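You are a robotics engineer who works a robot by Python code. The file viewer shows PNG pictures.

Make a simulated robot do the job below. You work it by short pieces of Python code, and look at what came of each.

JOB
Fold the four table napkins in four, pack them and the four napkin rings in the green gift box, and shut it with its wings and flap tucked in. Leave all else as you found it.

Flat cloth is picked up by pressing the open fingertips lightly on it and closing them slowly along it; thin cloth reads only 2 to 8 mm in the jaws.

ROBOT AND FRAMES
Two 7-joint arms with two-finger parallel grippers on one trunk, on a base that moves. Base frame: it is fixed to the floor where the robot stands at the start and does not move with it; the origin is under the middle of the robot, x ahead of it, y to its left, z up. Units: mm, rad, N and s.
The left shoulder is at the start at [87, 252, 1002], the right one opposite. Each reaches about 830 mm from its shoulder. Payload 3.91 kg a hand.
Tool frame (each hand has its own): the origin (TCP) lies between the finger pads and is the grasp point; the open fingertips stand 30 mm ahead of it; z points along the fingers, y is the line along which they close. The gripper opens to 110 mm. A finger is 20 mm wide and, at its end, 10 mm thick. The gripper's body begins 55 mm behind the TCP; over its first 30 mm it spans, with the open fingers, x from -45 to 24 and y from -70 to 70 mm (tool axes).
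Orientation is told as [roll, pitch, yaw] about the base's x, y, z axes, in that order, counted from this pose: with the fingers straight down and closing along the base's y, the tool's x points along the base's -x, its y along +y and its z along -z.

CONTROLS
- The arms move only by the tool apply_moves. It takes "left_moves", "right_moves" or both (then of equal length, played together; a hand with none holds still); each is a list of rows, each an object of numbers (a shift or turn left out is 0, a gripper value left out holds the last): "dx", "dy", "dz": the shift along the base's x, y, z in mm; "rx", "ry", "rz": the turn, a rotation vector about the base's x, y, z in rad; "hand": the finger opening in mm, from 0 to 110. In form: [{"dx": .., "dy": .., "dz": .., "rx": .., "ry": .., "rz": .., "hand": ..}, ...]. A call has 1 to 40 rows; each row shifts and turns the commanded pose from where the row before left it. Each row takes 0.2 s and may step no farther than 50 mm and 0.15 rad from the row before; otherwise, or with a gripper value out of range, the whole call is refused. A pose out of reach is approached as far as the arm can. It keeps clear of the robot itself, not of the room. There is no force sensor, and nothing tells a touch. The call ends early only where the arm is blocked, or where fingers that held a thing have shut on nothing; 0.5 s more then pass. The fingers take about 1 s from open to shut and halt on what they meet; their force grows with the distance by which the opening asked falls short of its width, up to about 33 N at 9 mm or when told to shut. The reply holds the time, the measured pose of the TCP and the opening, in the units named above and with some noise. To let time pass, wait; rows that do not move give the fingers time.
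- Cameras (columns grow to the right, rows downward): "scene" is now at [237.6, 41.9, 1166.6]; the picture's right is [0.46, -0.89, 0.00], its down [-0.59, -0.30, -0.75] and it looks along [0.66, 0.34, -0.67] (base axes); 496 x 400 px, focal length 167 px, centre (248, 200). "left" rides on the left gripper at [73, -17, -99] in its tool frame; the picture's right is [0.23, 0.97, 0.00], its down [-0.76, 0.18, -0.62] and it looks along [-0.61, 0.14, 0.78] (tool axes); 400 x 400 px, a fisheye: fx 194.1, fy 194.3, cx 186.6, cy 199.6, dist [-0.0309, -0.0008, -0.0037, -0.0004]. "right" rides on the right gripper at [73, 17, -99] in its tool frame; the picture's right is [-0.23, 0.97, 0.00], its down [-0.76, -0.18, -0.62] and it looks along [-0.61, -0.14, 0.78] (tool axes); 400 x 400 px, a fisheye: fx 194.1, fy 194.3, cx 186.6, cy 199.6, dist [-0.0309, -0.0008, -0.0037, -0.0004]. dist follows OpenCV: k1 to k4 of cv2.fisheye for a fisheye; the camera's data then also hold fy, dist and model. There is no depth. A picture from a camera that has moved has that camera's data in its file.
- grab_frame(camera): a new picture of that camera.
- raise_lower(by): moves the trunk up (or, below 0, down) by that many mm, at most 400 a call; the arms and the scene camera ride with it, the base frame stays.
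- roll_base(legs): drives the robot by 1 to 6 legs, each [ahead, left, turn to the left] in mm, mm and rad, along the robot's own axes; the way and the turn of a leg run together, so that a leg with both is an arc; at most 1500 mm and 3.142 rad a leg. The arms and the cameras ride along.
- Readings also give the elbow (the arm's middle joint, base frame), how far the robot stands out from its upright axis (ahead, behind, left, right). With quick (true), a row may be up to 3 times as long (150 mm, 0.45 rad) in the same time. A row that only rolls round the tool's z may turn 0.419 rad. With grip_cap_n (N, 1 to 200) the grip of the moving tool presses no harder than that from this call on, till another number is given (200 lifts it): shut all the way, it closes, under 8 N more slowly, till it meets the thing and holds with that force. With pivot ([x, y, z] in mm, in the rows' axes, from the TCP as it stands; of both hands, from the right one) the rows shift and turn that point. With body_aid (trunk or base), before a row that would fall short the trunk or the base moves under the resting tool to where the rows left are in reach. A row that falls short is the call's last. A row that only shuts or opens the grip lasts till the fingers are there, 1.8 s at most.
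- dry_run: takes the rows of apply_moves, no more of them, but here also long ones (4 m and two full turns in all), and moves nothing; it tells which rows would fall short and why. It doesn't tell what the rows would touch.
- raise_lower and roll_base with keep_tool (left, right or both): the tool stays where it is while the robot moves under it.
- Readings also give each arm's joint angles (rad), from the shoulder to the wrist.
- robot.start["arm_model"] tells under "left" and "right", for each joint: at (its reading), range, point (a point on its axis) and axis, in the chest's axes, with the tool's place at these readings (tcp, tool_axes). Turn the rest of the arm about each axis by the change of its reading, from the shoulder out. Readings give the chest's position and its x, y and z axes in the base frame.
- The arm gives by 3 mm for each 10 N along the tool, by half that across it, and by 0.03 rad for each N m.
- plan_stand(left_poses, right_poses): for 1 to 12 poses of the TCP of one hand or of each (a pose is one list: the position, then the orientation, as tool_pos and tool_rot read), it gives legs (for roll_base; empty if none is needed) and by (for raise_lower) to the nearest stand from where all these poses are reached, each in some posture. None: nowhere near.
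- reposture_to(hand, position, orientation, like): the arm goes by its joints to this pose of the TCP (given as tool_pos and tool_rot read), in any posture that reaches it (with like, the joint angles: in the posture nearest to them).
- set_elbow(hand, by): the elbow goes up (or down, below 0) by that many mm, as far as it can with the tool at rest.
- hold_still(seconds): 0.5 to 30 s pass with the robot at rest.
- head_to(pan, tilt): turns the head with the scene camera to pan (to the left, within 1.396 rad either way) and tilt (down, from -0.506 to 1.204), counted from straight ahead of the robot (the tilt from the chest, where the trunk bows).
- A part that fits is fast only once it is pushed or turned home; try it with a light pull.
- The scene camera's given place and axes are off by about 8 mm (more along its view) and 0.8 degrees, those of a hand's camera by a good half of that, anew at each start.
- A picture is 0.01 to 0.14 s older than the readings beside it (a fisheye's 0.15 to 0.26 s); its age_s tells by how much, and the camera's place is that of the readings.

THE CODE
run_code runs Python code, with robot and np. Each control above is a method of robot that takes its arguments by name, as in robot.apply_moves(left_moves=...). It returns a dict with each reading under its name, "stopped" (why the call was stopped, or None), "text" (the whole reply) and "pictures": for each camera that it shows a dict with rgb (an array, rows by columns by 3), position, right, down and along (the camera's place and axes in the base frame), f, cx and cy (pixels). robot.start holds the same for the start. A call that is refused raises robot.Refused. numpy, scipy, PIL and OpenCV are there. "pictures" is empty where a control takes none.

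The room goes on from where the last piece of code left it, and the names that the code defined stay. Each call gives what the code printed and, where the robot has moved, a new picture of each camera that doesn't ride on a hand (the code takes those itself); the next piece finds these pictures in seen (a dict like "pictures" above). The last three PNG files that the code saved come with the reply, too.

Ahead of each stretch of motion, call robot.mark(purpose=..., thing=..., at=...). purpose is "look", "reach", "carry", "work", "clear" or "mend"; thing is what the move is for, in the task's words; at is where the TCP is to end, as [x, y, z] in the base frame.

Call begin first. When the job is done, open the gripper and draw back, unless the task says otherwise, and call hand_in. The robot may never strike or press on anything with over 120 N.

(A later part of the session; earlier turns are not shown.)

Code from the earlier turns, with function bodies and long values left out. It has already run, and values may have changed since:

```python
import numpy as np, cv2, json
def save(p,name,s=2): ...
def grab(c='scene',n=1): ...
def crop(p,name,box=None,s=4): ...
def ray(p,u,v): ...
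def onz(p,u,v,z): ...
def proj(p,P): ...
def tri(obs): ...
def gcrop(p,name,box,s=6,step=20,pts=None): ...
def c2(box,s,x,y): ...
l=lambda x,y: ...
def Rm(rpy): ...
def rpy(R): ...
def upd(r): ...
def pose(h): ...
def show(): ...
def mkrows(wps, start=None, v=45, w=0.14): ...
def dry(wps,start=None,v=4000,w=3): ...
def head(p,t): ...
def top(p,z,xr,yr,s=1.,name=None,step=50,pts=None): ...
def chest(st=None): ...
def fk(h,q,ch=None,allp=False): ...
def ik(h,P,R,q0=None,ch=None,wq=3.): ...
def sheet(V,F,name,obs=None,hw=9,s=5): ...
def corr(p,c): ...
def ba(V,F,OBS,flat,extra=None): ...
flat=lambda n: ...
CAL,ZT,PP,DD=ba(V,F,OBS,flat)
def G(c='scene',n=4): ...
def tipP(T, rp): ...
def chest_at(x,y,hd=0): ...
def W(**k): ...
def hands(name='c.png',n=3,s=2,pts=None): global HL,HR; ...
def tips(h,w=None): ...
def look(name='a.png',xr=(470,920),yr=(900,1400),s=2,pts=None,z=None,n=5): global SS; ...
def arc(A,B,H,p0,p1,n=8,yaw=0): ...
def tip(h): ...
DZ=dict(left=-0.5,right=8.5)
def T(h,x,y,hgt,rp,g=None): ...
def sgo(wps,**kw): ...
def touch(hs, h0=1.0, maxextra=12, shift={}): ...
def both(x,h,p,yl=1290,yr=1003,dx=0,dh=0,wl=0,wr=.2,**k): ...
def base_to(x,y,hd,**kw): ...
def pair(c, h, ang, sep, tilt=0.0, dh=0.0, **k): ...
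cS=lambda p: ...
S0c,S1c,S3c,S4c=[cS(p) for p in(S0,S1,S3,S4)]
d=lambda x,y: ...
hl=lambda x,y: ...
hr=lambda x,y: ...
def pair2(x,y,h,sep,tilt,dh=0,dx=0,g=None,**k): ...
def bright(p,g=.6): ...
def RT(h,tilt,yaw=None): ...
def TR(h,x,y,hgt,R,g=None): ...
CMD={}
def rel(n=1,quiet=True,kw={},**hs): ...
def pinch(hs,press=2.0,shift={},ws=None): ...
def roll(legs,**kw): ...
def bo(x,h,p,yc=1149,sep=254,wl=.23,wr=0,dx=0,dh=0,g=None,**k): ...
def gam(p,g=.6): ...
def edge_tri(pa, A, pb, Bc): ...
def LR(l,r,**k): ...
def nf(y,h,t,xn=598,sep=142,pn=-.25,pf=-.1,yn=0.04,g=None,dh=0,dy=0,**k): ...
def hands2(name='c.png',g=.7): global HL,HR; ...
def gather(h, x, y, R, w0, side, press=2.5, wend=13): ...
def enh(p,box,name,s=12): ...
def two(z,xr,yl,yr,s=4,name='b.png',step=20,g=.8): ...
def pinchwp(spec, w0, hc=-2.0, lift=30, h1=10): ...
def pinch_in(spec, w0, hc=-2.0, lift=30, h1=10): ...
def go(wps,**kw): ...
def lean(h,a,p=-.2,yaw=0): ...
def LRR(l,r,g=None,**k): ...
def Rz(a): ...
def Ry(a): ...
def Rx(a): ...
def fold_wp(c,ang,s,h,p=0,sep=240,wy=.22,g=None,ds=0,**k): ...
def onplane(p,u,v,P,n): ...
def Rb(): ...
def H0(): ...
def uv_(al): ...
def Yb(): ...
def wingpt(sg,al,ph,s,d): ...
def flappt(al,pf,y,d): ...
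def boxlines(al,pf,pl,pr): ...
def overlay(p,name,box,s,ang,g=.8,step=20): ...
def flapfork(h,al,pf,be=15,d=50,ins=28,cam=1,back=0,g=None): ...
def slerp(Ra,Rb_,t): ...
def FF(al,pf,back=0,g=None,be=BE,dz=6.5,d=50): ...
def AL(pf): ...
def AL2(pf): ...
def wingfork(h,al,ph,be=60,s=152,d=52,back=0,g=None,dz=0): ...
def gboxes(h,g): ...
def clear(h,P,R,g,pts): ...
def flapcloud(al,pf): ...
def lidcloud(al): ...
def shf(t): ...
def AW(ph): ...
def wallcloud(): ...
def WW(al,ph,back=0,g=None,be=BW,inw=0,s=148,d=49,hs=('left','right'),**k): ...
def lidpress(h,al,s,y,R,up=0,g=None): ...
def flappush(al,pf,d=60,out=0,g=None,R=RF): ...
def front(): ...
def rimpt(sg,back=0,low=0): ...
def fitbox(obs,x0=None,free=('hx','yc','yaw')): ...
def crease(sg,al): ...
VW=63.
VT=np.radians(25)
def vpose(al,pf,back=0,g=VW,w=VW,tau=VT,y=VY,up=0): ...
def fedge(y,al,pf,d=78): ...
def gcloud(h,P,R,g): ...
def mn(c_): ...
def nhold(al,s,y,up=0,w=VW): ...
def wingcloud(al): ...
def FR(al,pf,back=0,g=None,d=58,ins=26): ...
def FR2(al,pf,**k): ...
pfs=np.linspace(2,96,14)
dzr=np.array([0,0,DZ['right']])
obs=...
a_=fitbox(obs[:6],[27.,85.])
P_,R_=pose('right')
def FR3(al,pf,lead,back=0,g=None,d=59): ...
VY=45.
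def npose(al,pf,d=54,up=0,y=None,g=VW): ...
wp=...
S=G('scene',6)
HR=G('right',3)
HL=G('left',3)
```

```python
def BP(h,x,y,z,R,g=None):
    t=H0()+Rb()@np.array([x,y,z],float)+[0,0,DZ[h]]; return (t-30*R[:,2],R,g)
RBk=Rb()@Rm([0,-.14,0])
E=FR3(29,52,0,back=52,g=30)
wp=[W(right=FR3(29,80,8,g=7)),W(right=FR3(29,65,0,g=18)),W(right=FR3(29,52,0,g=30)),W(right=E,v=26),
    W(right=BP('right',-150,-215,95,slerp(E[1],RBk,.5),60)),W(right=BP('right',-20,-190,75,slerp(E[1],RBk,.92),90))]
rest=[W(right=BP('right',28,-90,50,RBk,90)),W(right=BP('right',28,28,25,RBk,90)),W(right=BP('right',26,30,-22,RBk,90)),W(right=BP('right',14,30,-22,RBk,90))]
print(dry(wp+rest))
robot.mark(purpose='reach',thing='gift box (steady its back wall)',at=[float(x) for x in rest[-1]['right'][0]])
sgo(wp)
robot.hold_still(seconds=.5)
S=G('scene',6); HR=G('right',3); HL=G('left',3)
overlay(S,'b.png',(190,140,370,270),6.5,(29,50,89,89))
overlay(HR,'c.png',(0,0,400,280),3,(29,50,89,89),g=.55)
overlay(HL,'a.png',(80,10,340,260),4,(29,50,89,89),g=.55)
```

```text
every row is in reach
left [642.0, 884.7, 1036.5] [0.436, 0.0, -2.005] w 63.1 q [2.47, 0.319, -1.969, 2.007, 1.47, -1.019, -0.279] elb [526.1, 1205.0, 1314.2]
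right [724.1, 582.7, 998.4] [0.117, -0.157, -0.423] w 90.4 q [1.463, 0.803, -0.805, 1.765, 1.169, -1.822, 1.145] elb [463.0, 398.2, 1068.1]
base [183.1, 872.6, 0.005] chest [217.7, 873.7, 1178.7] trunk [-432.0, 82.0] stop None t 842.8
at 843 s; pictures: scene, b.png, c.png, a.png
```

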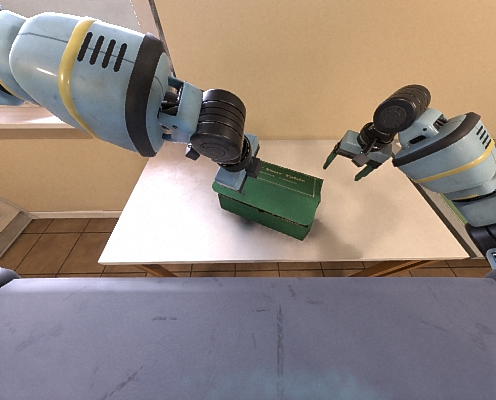

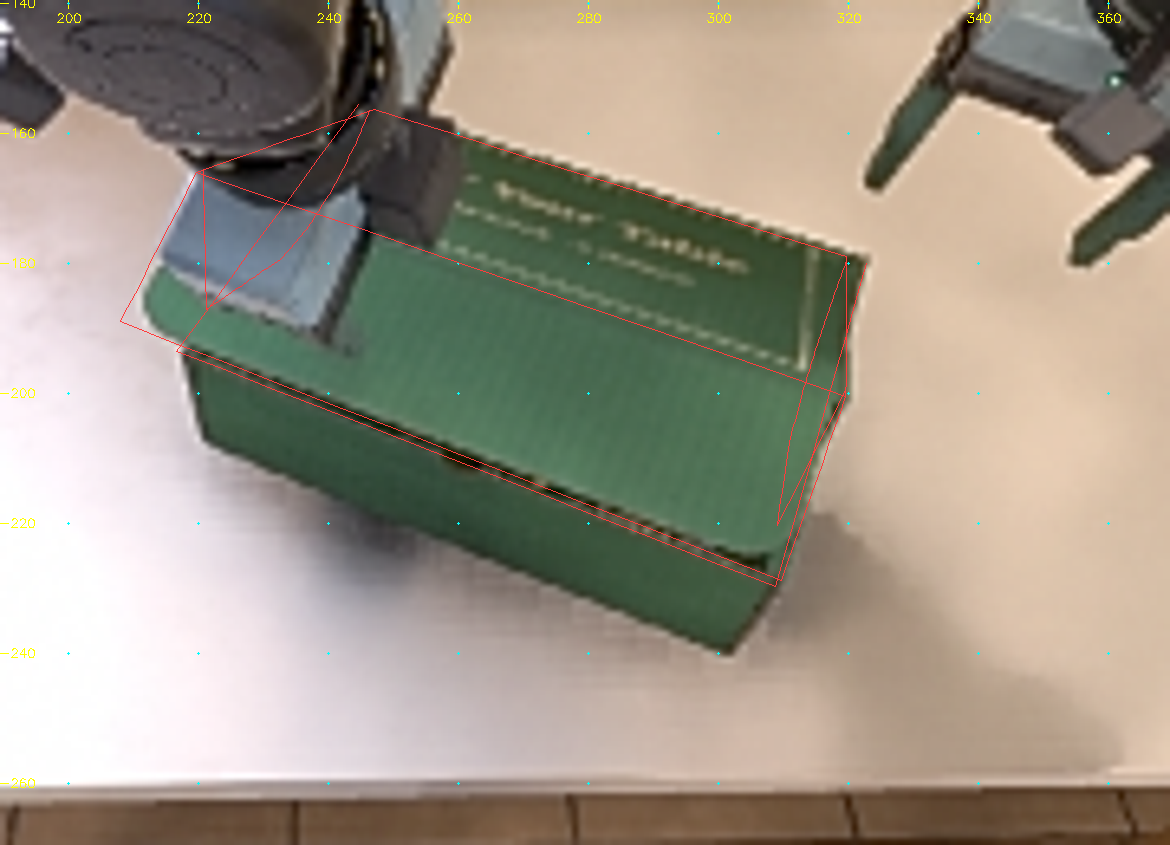

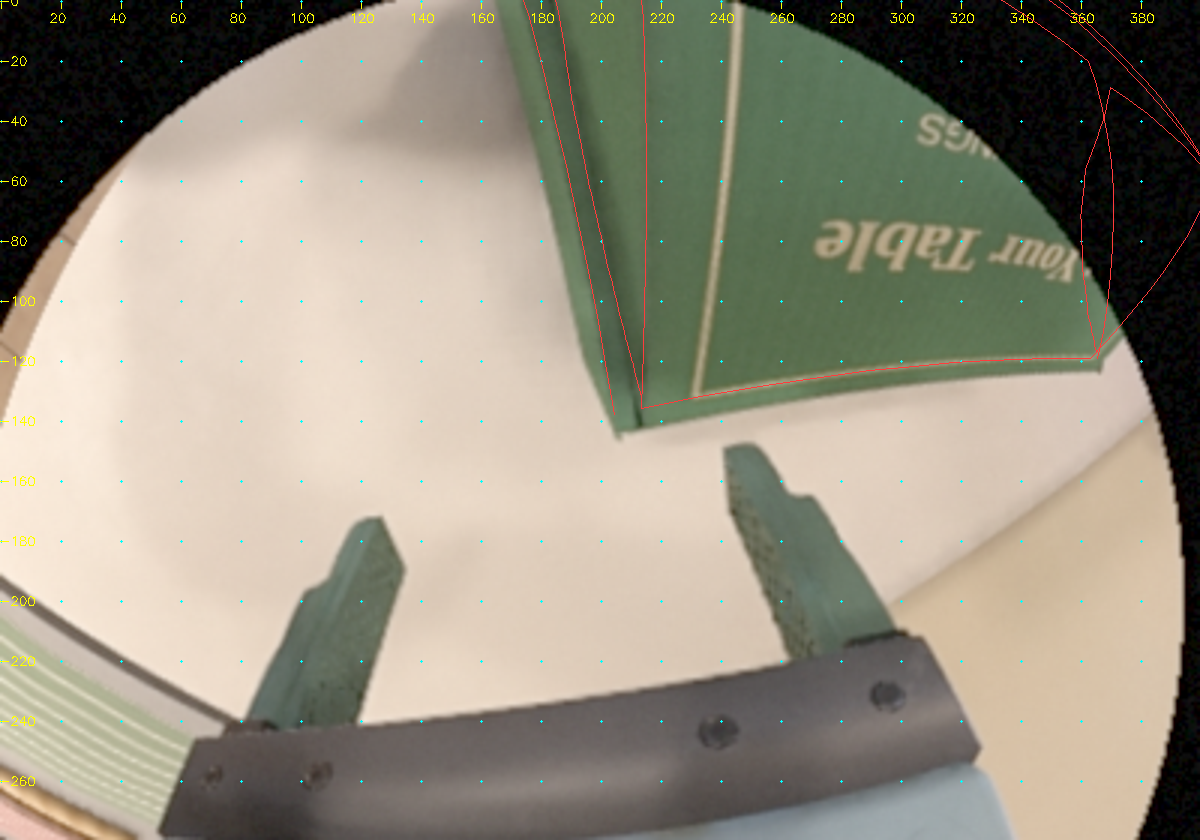

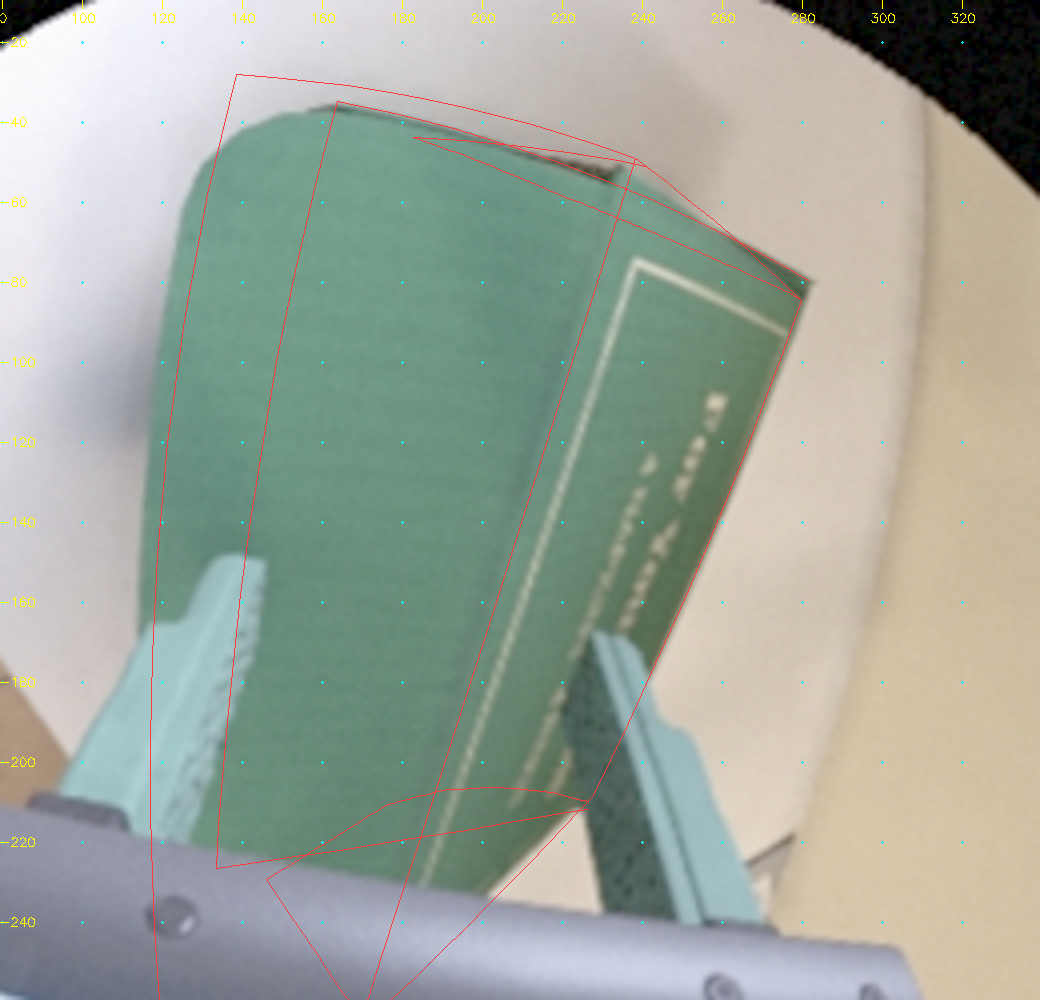

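```python
rest=[W(right=BP('right',28,-90,55,RBk,90)),W(right=BP('right',28,28,25,RBk,90)),W(right=BP('right',25,32,-22,RBk,90),v=25),W(right=BP('right',12.5,32,-22,RBk,90),v=7)]
sgo(rest)
robot.hold_still(seconds=.5)
S=G('scene',6); HR=G('right',3); HL=G('left',4)
overlay(S,'b.png',(190,140,370,270),6.5,(28.5,44,89,89))
overlay(HL,'a.png',(80,10,340,260),4,(28.5,44,89,89),g=.55)
```

```text
left [641.7, 884.5, 1036.5] [0.436, 0.0, -2.005] w 63.1 q [2.468, 0.318, -1.97, 2.007, 1.47, -1.018, -0.279] elb [525.9, 1205.1, 1315.0]
right [849.5, 772.4, 901.8] [-0.002, -0.138, -0.44] w 90.4 q [1.663, 0.063, -1.082, 0.764, 0.899, -1.58, 1.044] elb [558.9, 629.0, 1081.9]
base [183.1, 872.5, 0.005] chest [217.4, 873.3, 1179.6] trunk [-432.0, 82.0] stop None t 845.6
at 846 s; pictures: scene, b.png, a.png
```

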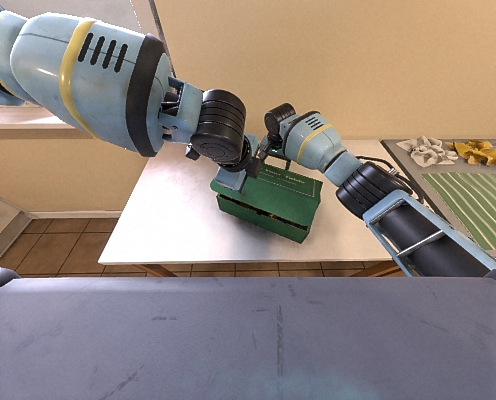

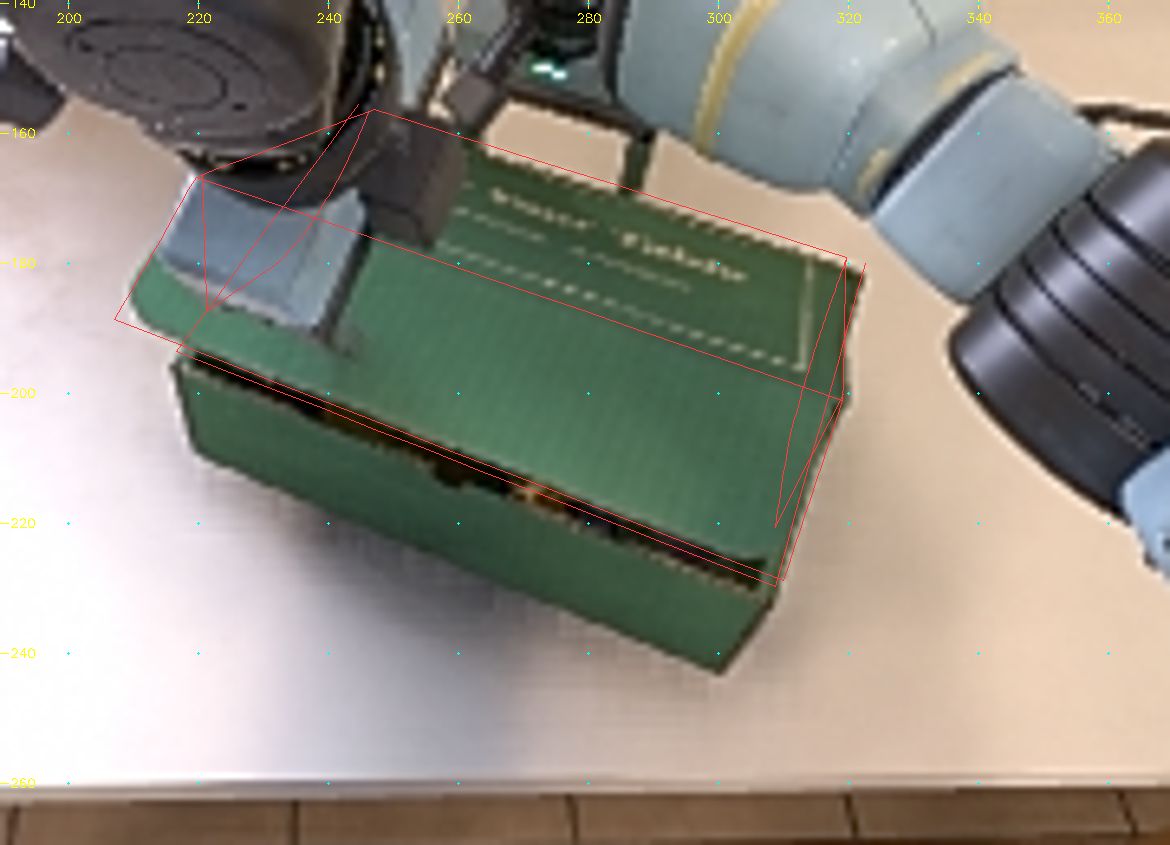

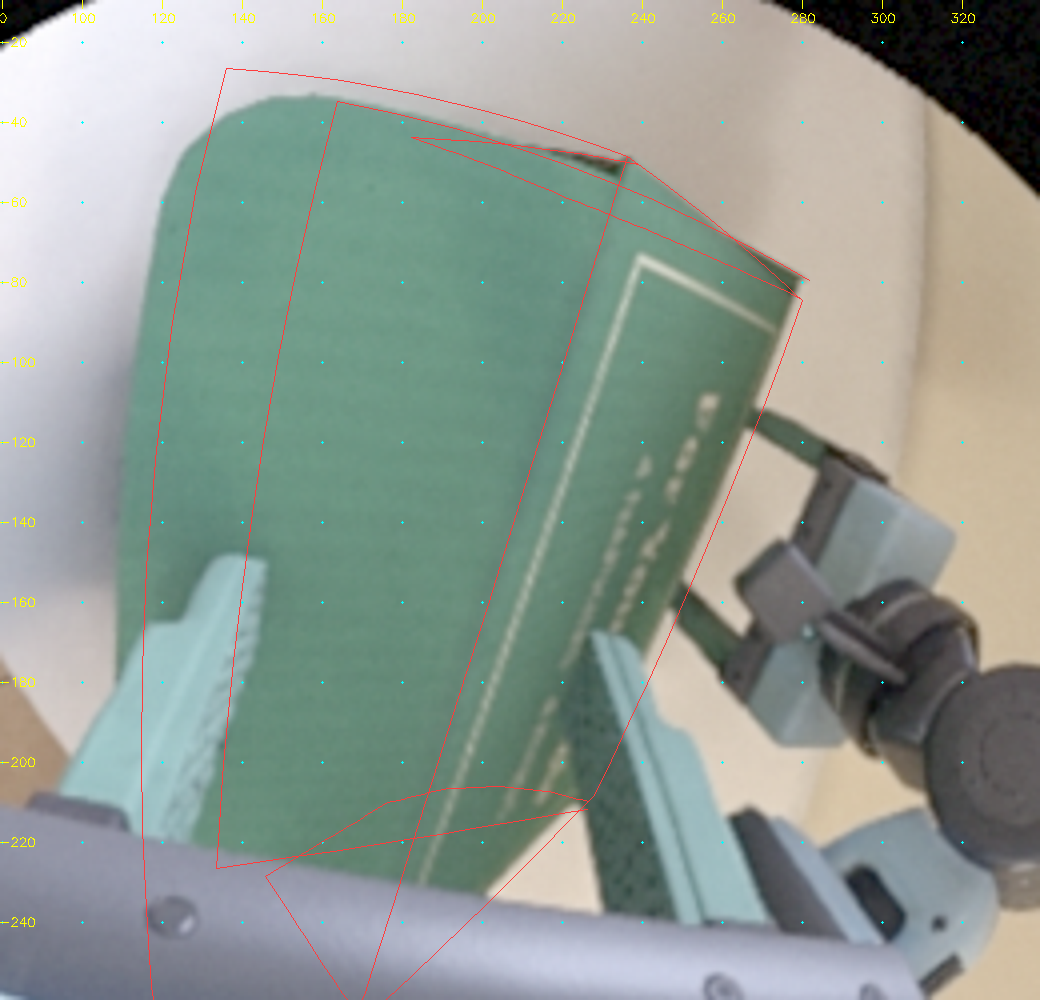

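```python
obs=[(S,(322.3,181.5),lambda a:rimpt(-1,1)),(S,(300.3,243),lambda a:rimpt(-1,0,1)),(S,(219,209),lambda a:rimpt(1,0,1)),(S,(215.7,195.3),lambda a:rimpt(1)),(S,(308.3,231.7),lambda a:rimpt(-1)),
     (S,(320.3,200.7),lambda a:crease(-1,a[0])),(HL,(279.7,78.5),lambda a:rimpt(1,1)),(HL,(237,48.7),lambda a:crease(1,a[0]))]
a_=fitbox(obs,[29.])
wp=[W(left=npose(29.5,50),v=14),W(left=npose(29,62),v=12)]+[W(left=vpose(al,pf,y=VY),v=12) for al,pf in[(28.5,75),(27.5,87),(26.5,97),(25.5,104)]]
print(vpose.info,[np.round(w_['left'][0]) for w_ in wp])
robot.mark(purpose='work',thing="gift box's front flap (tuck it in)",at=[float(x) for x in wp[-1]['left'][0]])
sgo(wp)
robot.hold_still(seconds=.5)
S=G('scene',6); HL=G('left',4)
overlay(S,'b.png',(200,150,340,260),8,(25.5,104,89,89),g=.6)
overlay(HL,'a.png',(100,10,320,240),4.5,(25.5,104,89,89),g=.55)
```

```text
{'hx': np.float64(822.763), 'yc': np.float64(748.877), 'yaw': np.float64(-0.433)} [30.1] res [ 0.4 -0.6  0.5  0.2  0.5  0.5  0.3  0.   0.5  0.1  0.6  0.2  0.1  0.5
  0.2 -1. ]
(np.float64(48.2), np.float64(50.3), np.float64(136.9)) [array([ 637.,  884., 1015.]), array([ 641.,  882., 1003.]), array([649., 879., 993.]), array([657., 875., 985.]), array([663., 872., 978.]), array([667., 870., 972.])]
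left [665.7, 871.4, 973.2] [0.43, 0.002, -2.009] w 63.5 q [2.335, 0.241, -2.044, 1.894, 1.346, -0.953, -0.26] elb [547.1, 1181.1, 1275.0]
right [850.2, 772.3, 902.2] [0.0, -0.139, -0.443] w 90.4 q [1.663, 0.061, -1.08, 0.759, 0.897, -1.576, 1.042] elb [559.1, 629.9, 1083.1]
base [183.1, 872.6, 0.005] chest [217.2, 873.5, 1179.9] trunk [-432.0, 82.0] stop None t 848.3
at 849 s; pictures: scene, b.png, a.png
```

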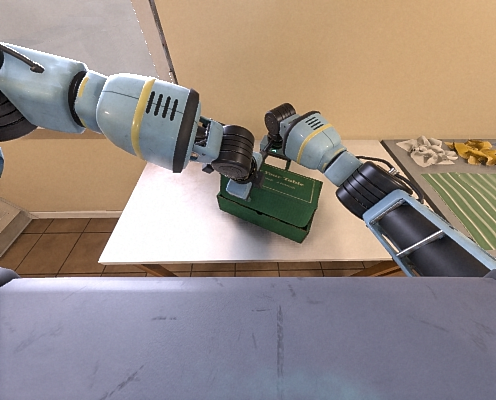

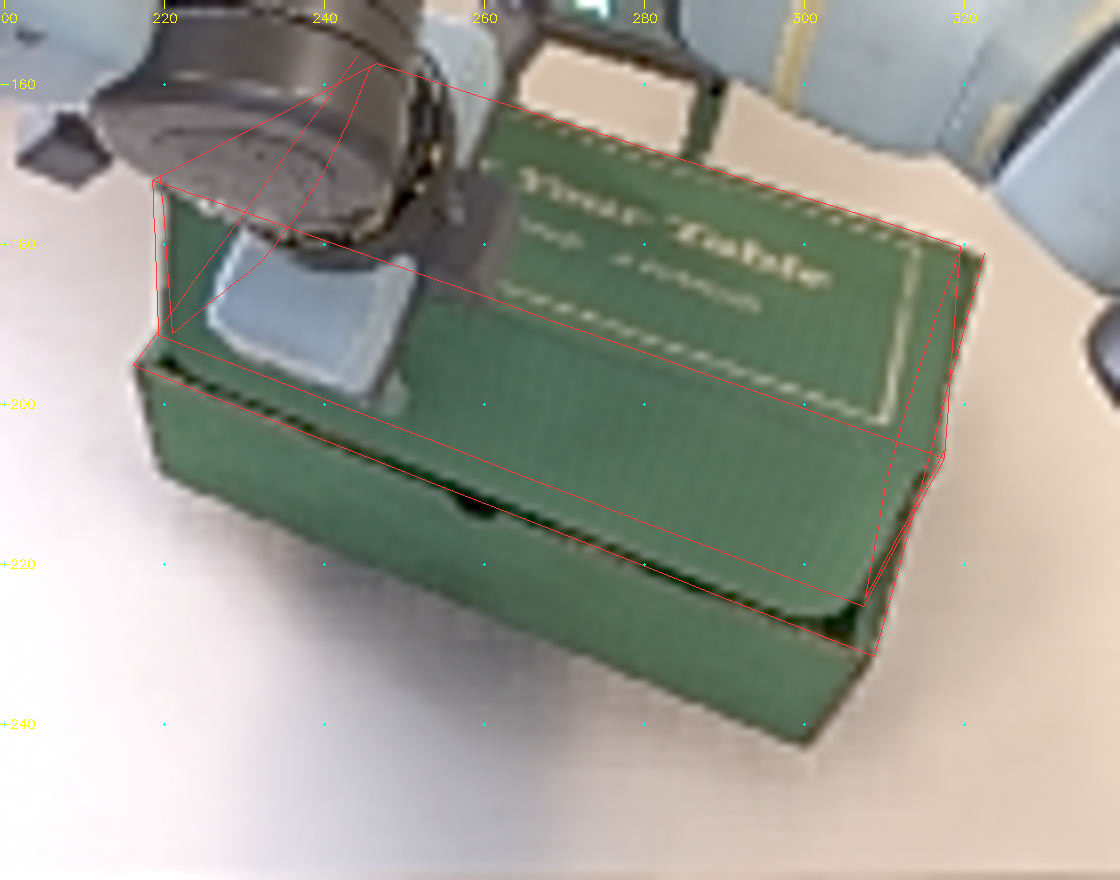

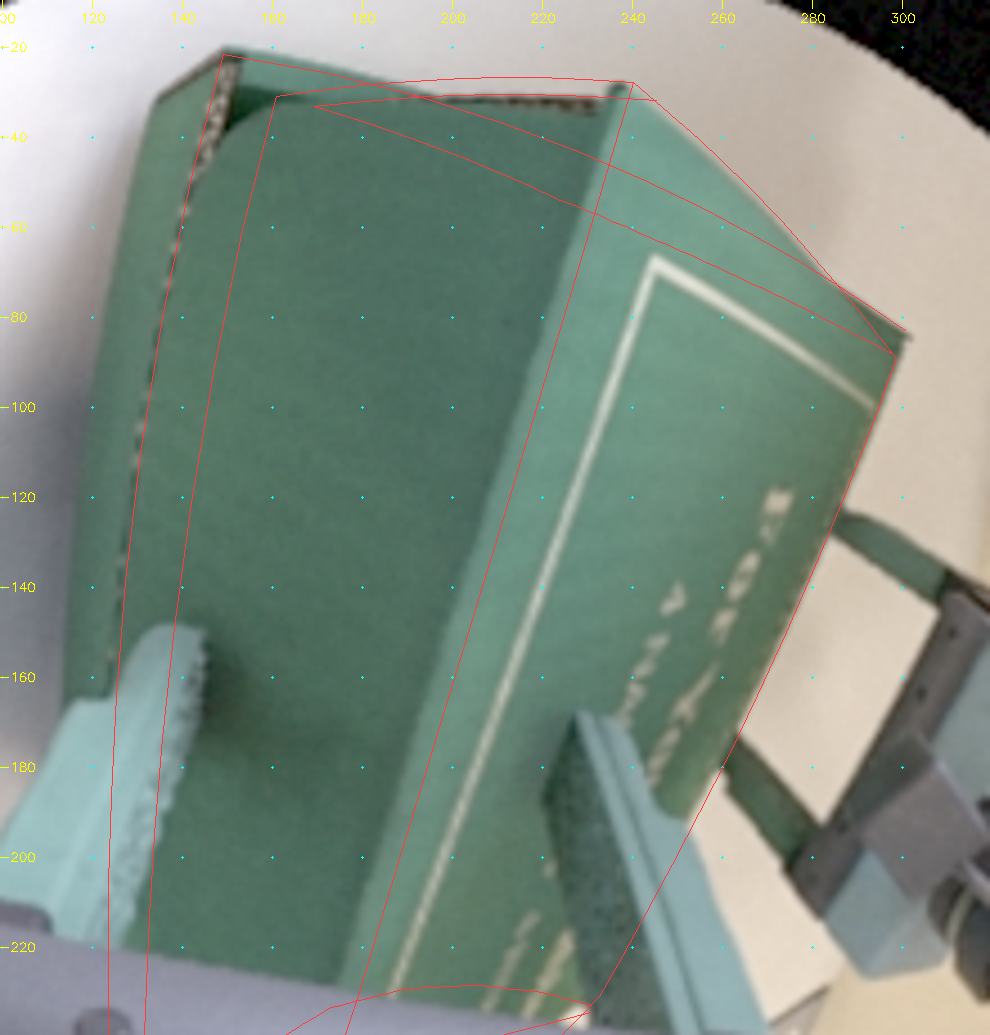

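```python
Pc,Rc=CMD['left']
go([W(left=(Pc+Rb()@np.array([6.5,0,-4.5]),Rc),n=2)])
robot.hold_still(seconds=.5)
S=G('scene',6); HL=G('left',4)
overlay(S,'b.png',(200,150,340,260),8,(24.5,104,89,89),g=.6)
overlay(HL,'a.png',(100,10,320,240),4.5,(24.5,104,89,89),g=.55)
```

```text
left [671.6, 868.7, 968.8] [0.427, 0.001, -2.009] w 63.5 q [2.321, 0.23, -2.046, 1.864, 1.347, -0.946, -0.276] elb [549.0, 1177.0, 1271.1]
right [850.0, 772.3, 902.1] [0.0, -0.139, -0.443] w 90.4 q [1.663, 0.061, -1.08, 0.761, 0.897, -1.576, 1.044] elb [559.1, 629.9, 1083.1]
base [183.1, 872.6, 0.005] chest [217.1, 873.6, 1179.9] trunk [-432.0, 82.0] stop None t 849.7
at 850 s; pictures: scene, b.png, a.png
```

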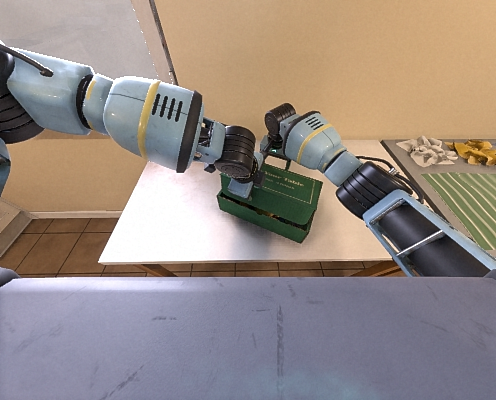

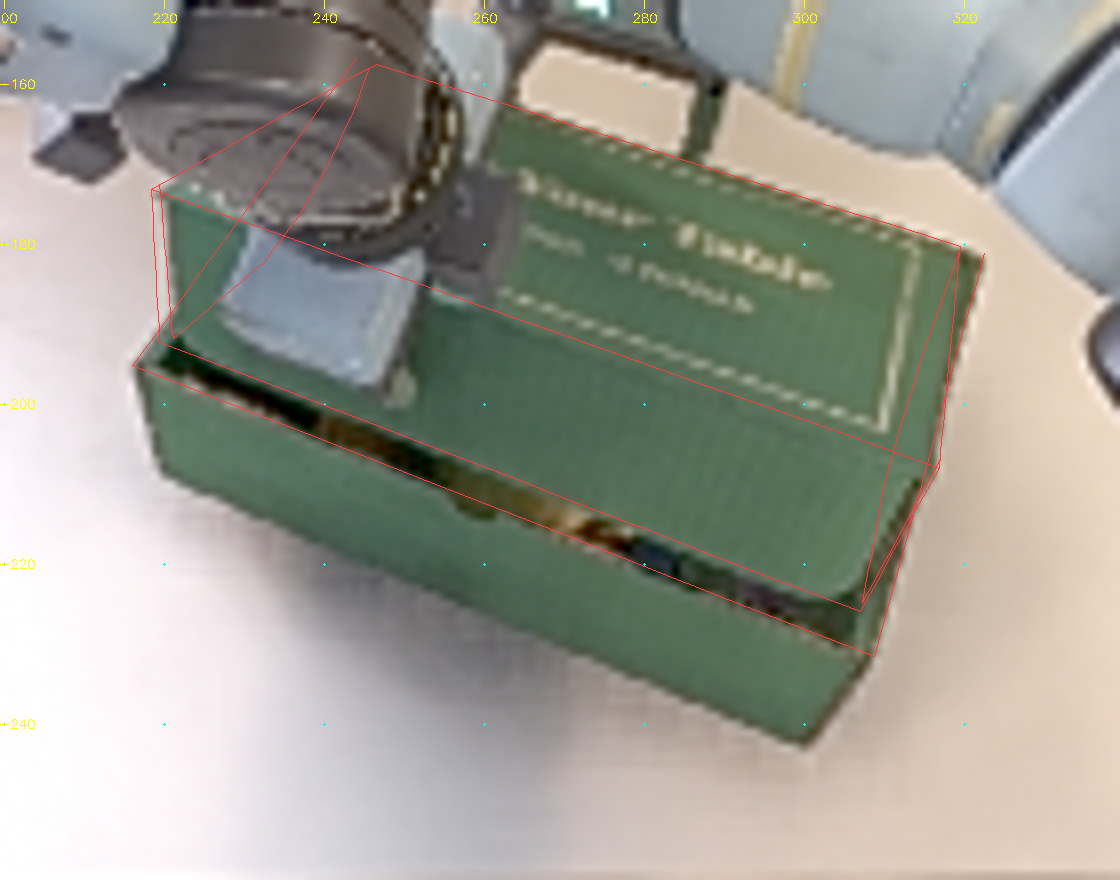

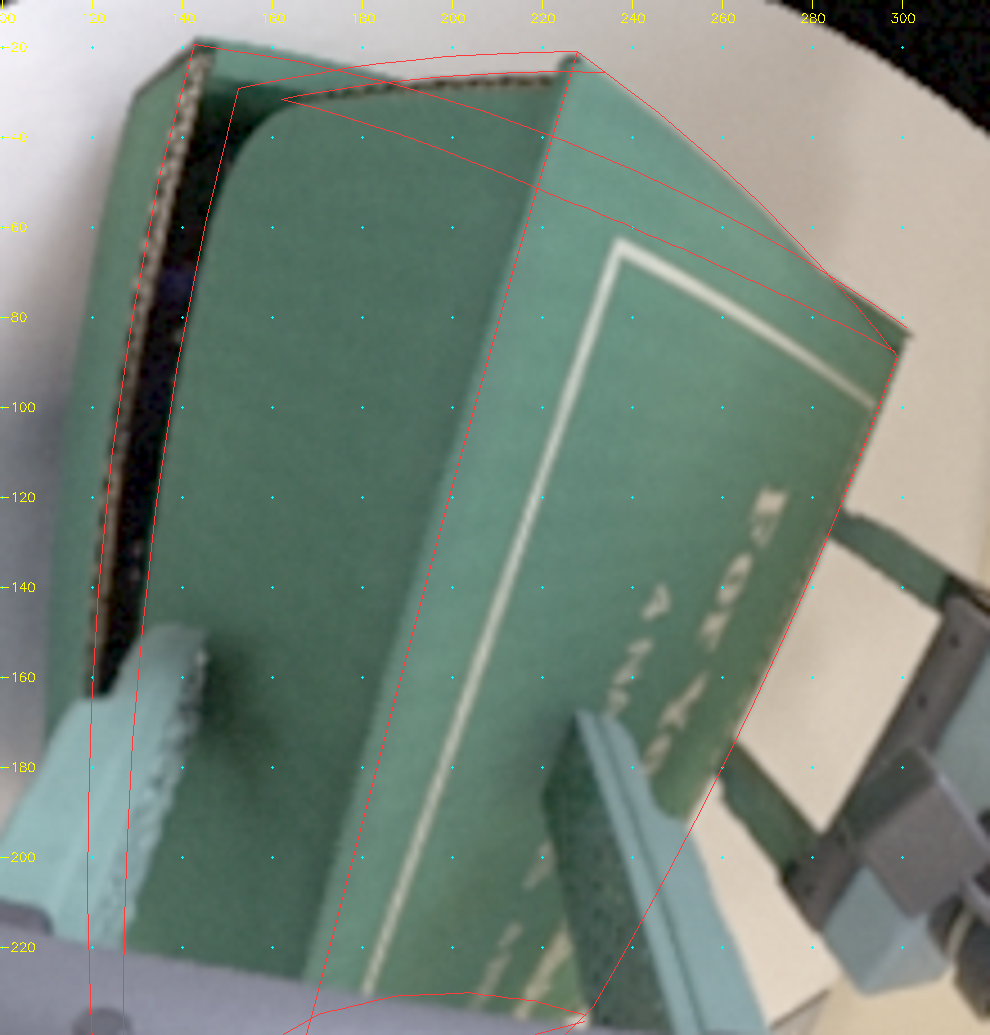

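```python
Pc,Rc=CMD['left']; VO=Pc-vpose(24.7,104.5,y=VY)[0]; print(np.round(Rb().T@VO,1))
def VP(al,pf):
    P,R,g=vpose(al,pf,y=VY); return (P+VO,R,g)
robot.mark(purpose='work',thing="gift box's lid (press it down with the flap in)",at=[float(x) for x in VP(16,103)[0]])
sgo([W(left=VP(al,pf),v=9) for al,pf in[(22,104.5),(19,104),(16,103)]])
print(vpose.info)
robot.hold_still(seconds=.5)
S=G('scene',6); HL=G('left',4)
overlay(S,'b.png',(200,150,340,260),8,(16,103,89,89),g=.6)
overlay(HL,'a.png',(90,10,320,240),4.5,(16,103,89,89),g=.55)
```

```text
[ 6.6  0.  -2. ]
left [667.0, 870.7, 945.2] [0.44, 0.002, -2.011] w 63.8 q [2.278, 0.227, -2.072, 1.881, 1.257, -0.93, -0.215] elb [553.9, 1177.0, 1256.9]
right [850.1, 772.2, 902.2] [0.0, -0.139, -0.443] w 90.4 q [1.663, 0.061, -1.082, 0.759, 0.897, -1.574, 1.042] elb [559.1, 629.9, 1083.1]
base [183.1, 872.6, 0.005] chest [217.0, 873.6, 1179.9] trunk [-432.0, 82.0] stop None t 851.2
(np.float64(40.5), np.float64(55.2), np.float64(109.7))
at 852 s; pictures: scene, b.png, a.png
```

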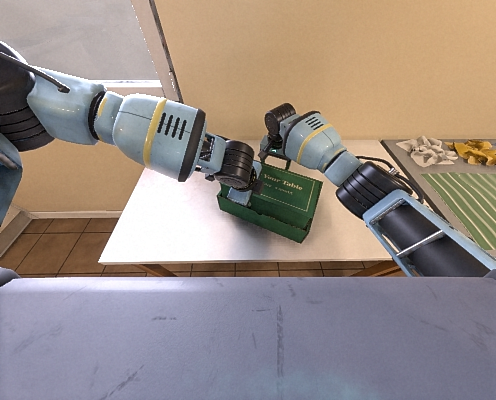

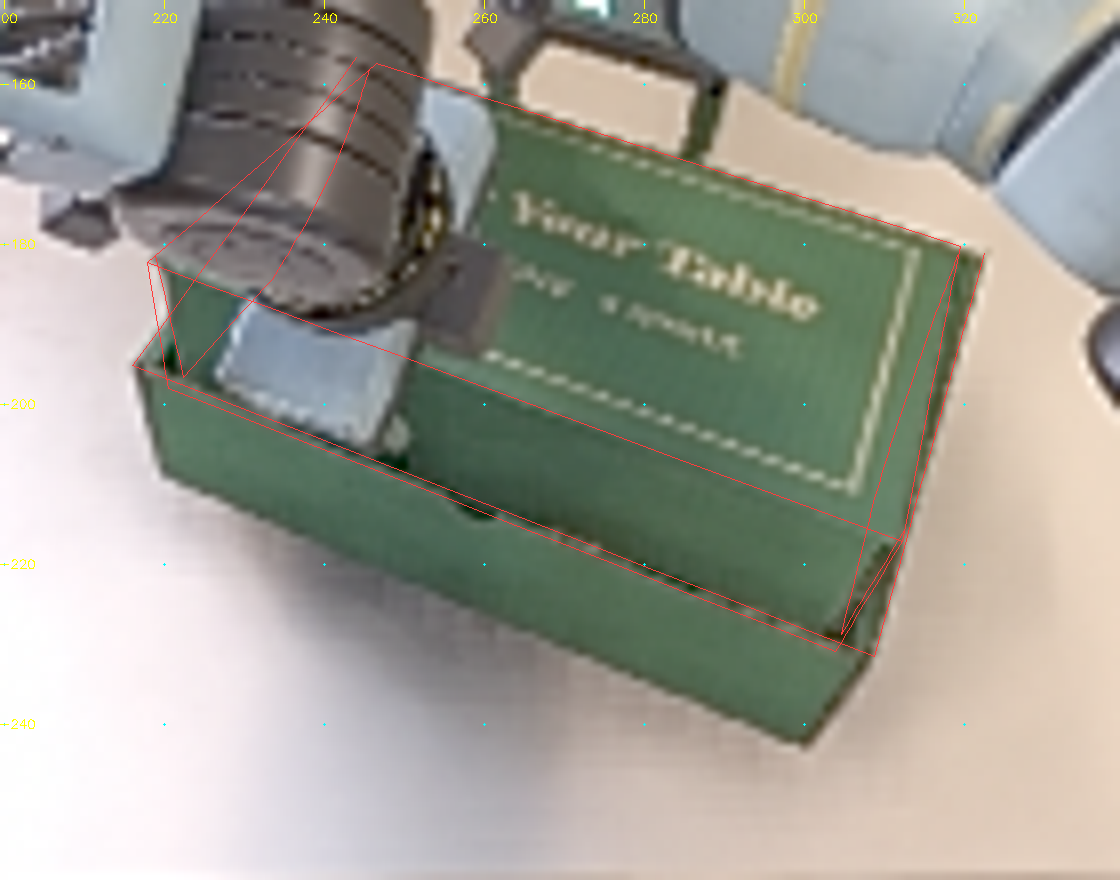

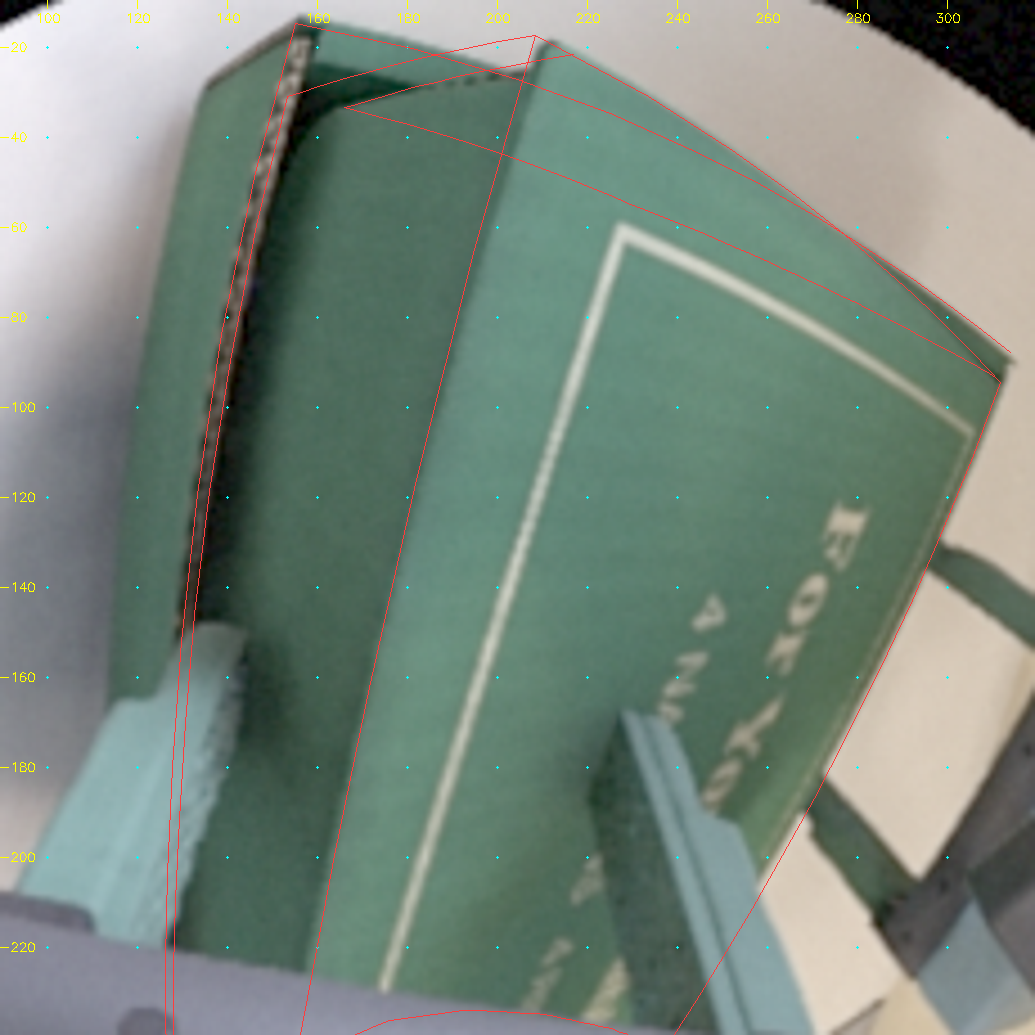

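```python
def fpress(al,s,w=88,up=0):
    R=Rb()@RT('left',-VT); u,n=uv_(al); t=H0()+s*u-1.5*n+VY*Yb()-w/2*R[:,1]+[0,0,up+DZ['left']]+VO
    return (t-30*R[:,2],R,w)
s0=218-55.
sgo([W(left=fpress(15,s0+2),n=3)]+[W(left=fpress(al,s0+4),v=9) for al in(10,5,0.5)])
robot.hold_still(seconds=.5)
S=G('scene',6); HL=G('left',4); HR=G('right',3)
gcrop(gam(S,.6),'b.png',(200,150,340,260),s=8)
overlay(HL,'a.png',(60,0,360,260),3.6,(0,90,89,89),g=.55)
gcrop(gam(HR,.6),'c.png',(0,0,400,280),s=2.6)
```

```text
left [649.1, 879.5, 895.8] [0.44, 0.0, -2.005] w 87.8 q [2.197, 0.223, -2.136, 1.927, 1.087, -0.915, -0.08] elb [560.2, 1177.0, 1227.9]
right [849.2, 772.9, 901.8] [0.0, -0.138, -0.442] w 90.4 q [1.663, 0.065, -1.089, 0.77, 0.906, -1.576, 1.047] elb [559.0, 628.0, 1082.1]
base [183.1, 872.6, 0.005] chest [217.3, 873.6, 1179.4] trunk [-432.0, 82.0] stop None t 853.8
at 854 s; pictures: scene, b.png, a.png, c.png
```

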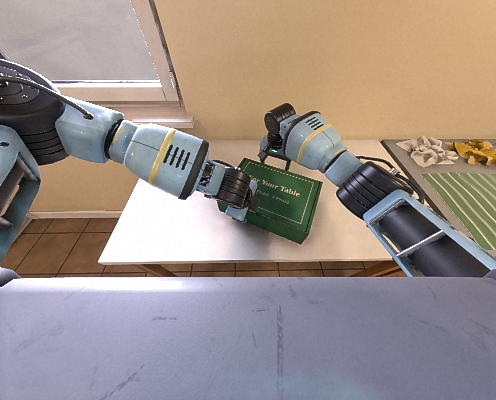

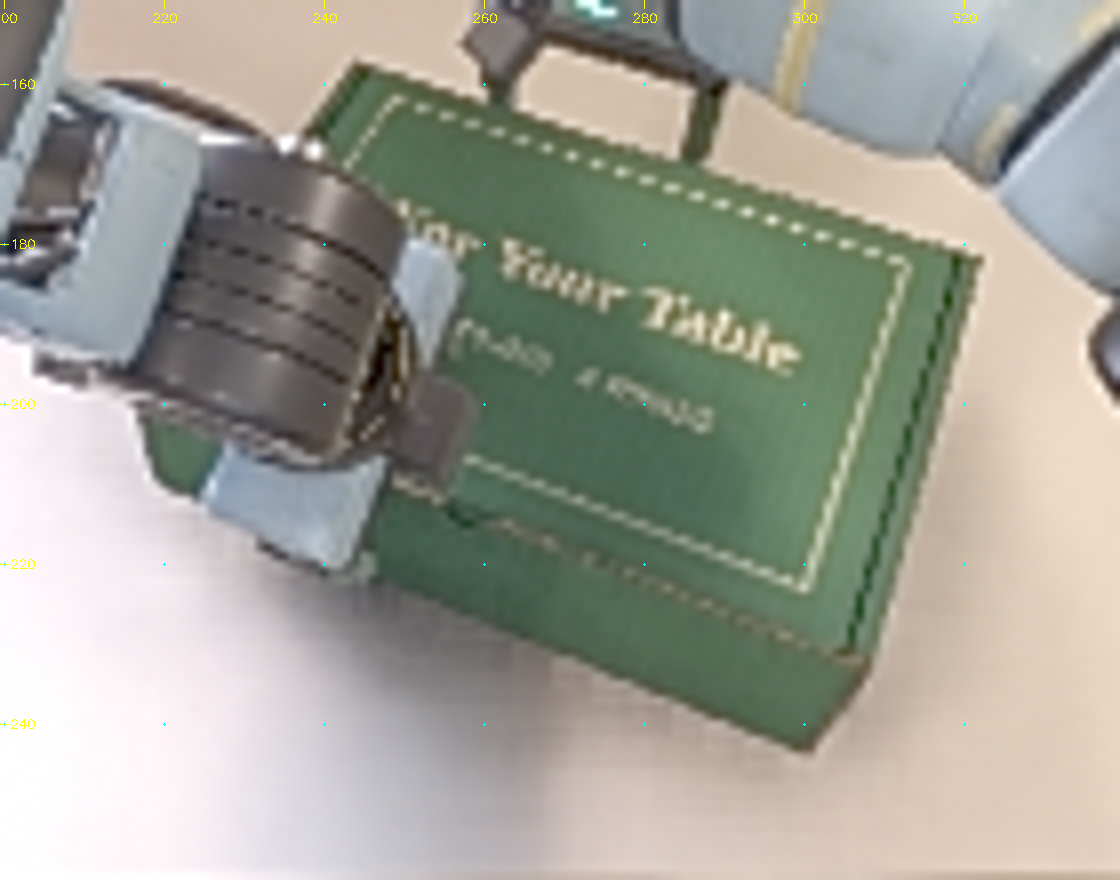

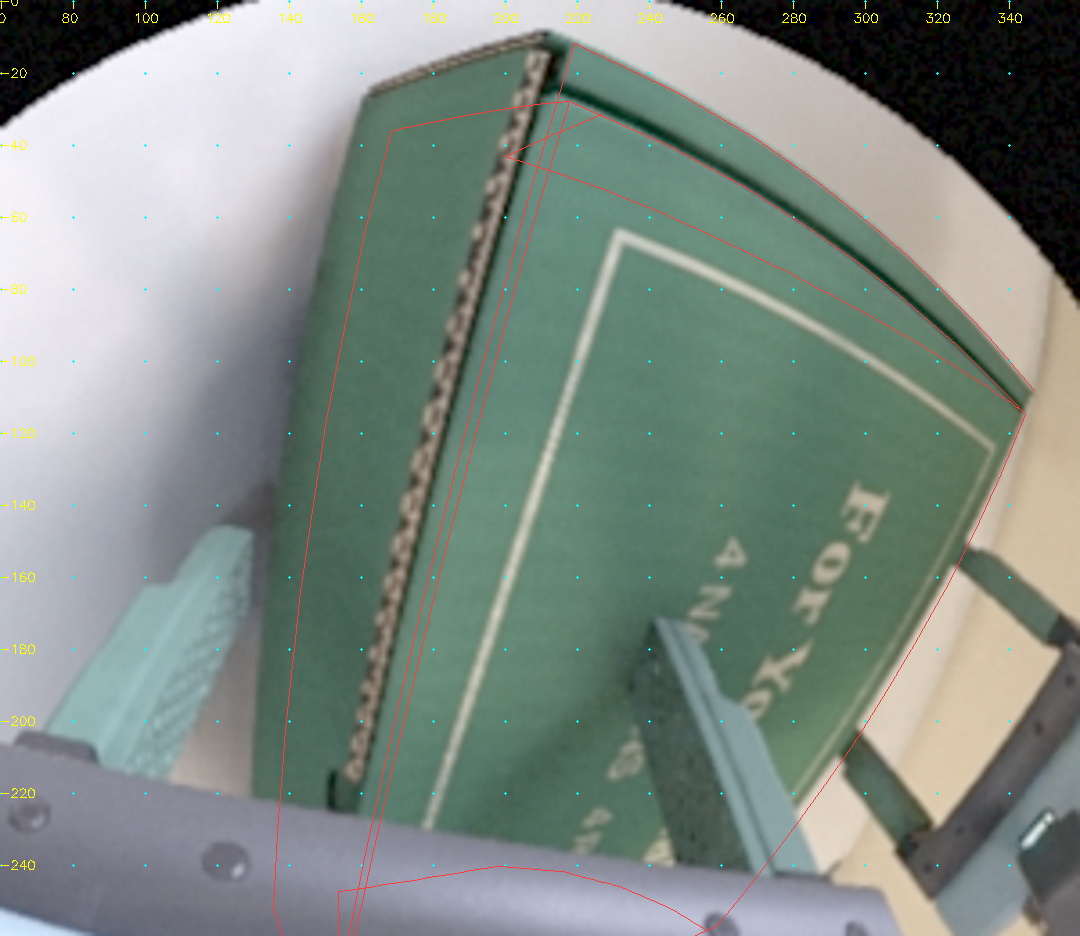

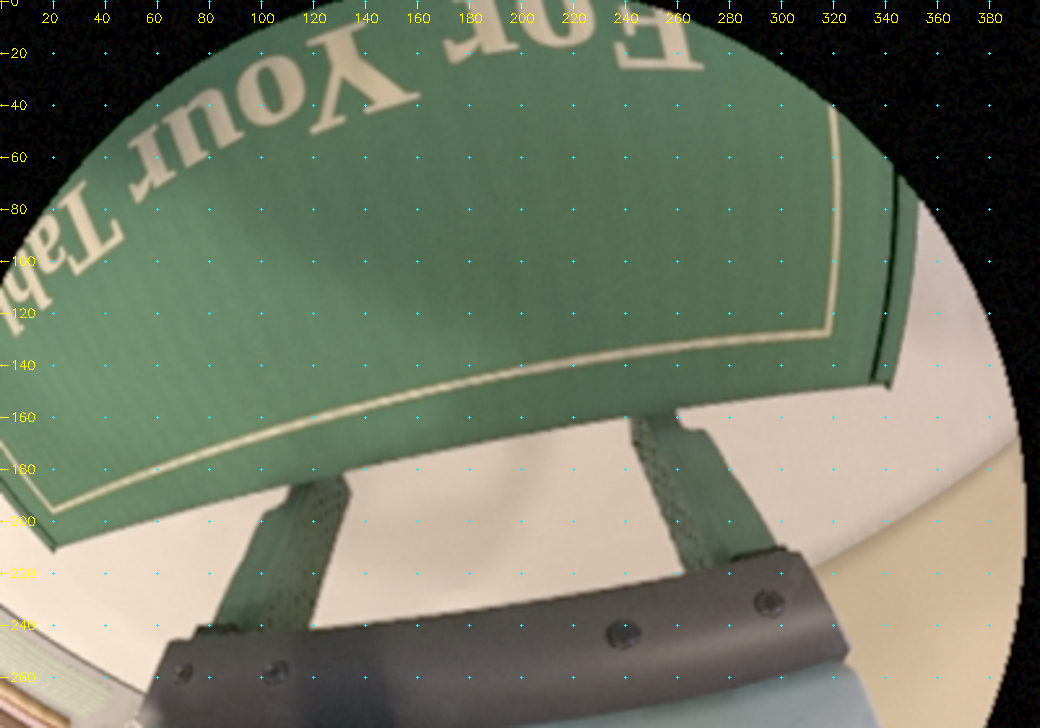

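```python
print('cmd-measured',np.round(CMD['left'][0]-pose('left')[0],1))
Pc,Rc=CMD['left']
robot.mark(purpose='clear',thing="gift box's lid",at=[600,1180,ZT+250])
sgo([W(left=(Pc+Rb()@np.array([-8,0,25]),Rc,88),v=14),W(left=(Pc+Rb()@np.array([-10,40,85]),Rc,88)),W(left=TR('left',610,1170,215,Rm([0,-.15,-1.25]),70))])
robot.hold_still(seconds=1.5)
S=G('scene',6); HL=G('left',4)
gcrop(gam(S,.6),'b.png',(200,145,340,260),s=8,step=10)
gcrop(gam(HL,.55),'a.png',(120,30,400,260),s=4)
print('orig S4c',np.round(onz(S4c,343,281.3,ZT)),np.round(onz(S4c,434,280,ZT)),'S3c',np.round(onz(S3c,380,268.3,ZT)),'S1c',np.round(onz(S1c,326.5,343,ZT)),'S0c',np.round(onz(S0c,249.3,209.3,ZT)),np.round(onz(S0c,173,183,ZT)))
```

```text
cmd-measured [-0.7 -0.4 -1.6]
left [609.3, 1174.6, 1039.9] [-0.002, -0.153, -1.251] w 69.9 q [2.538, 1.134, -2.07, 2.073, 1.843, -1.339, -0.396] elb [378.9, 1416.9, 1249.2]
right [849.4, 772.2, 901.1] [0.0, -0.136, -0.442] w 90.4 q [1.66, 0.063, -1.089, 0.761, 0.906, -1.573, 1.045] elb [559.2, 629.0, 1083.0]
base [183.1, 872.5, 0.005] chest [217.1, 873.2, 1180.6] trunk [-432.0, 82.0] stop None t 857.2
orig S4c [559. 523. 795.] [563. 207. 795.] S3c [559. 521. 795.] S1c [564. 207. 795.] S0c [564. 205. 795.] [559. 529. 795.]
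at 859 s; pictures: scene, b.png, a.png
```

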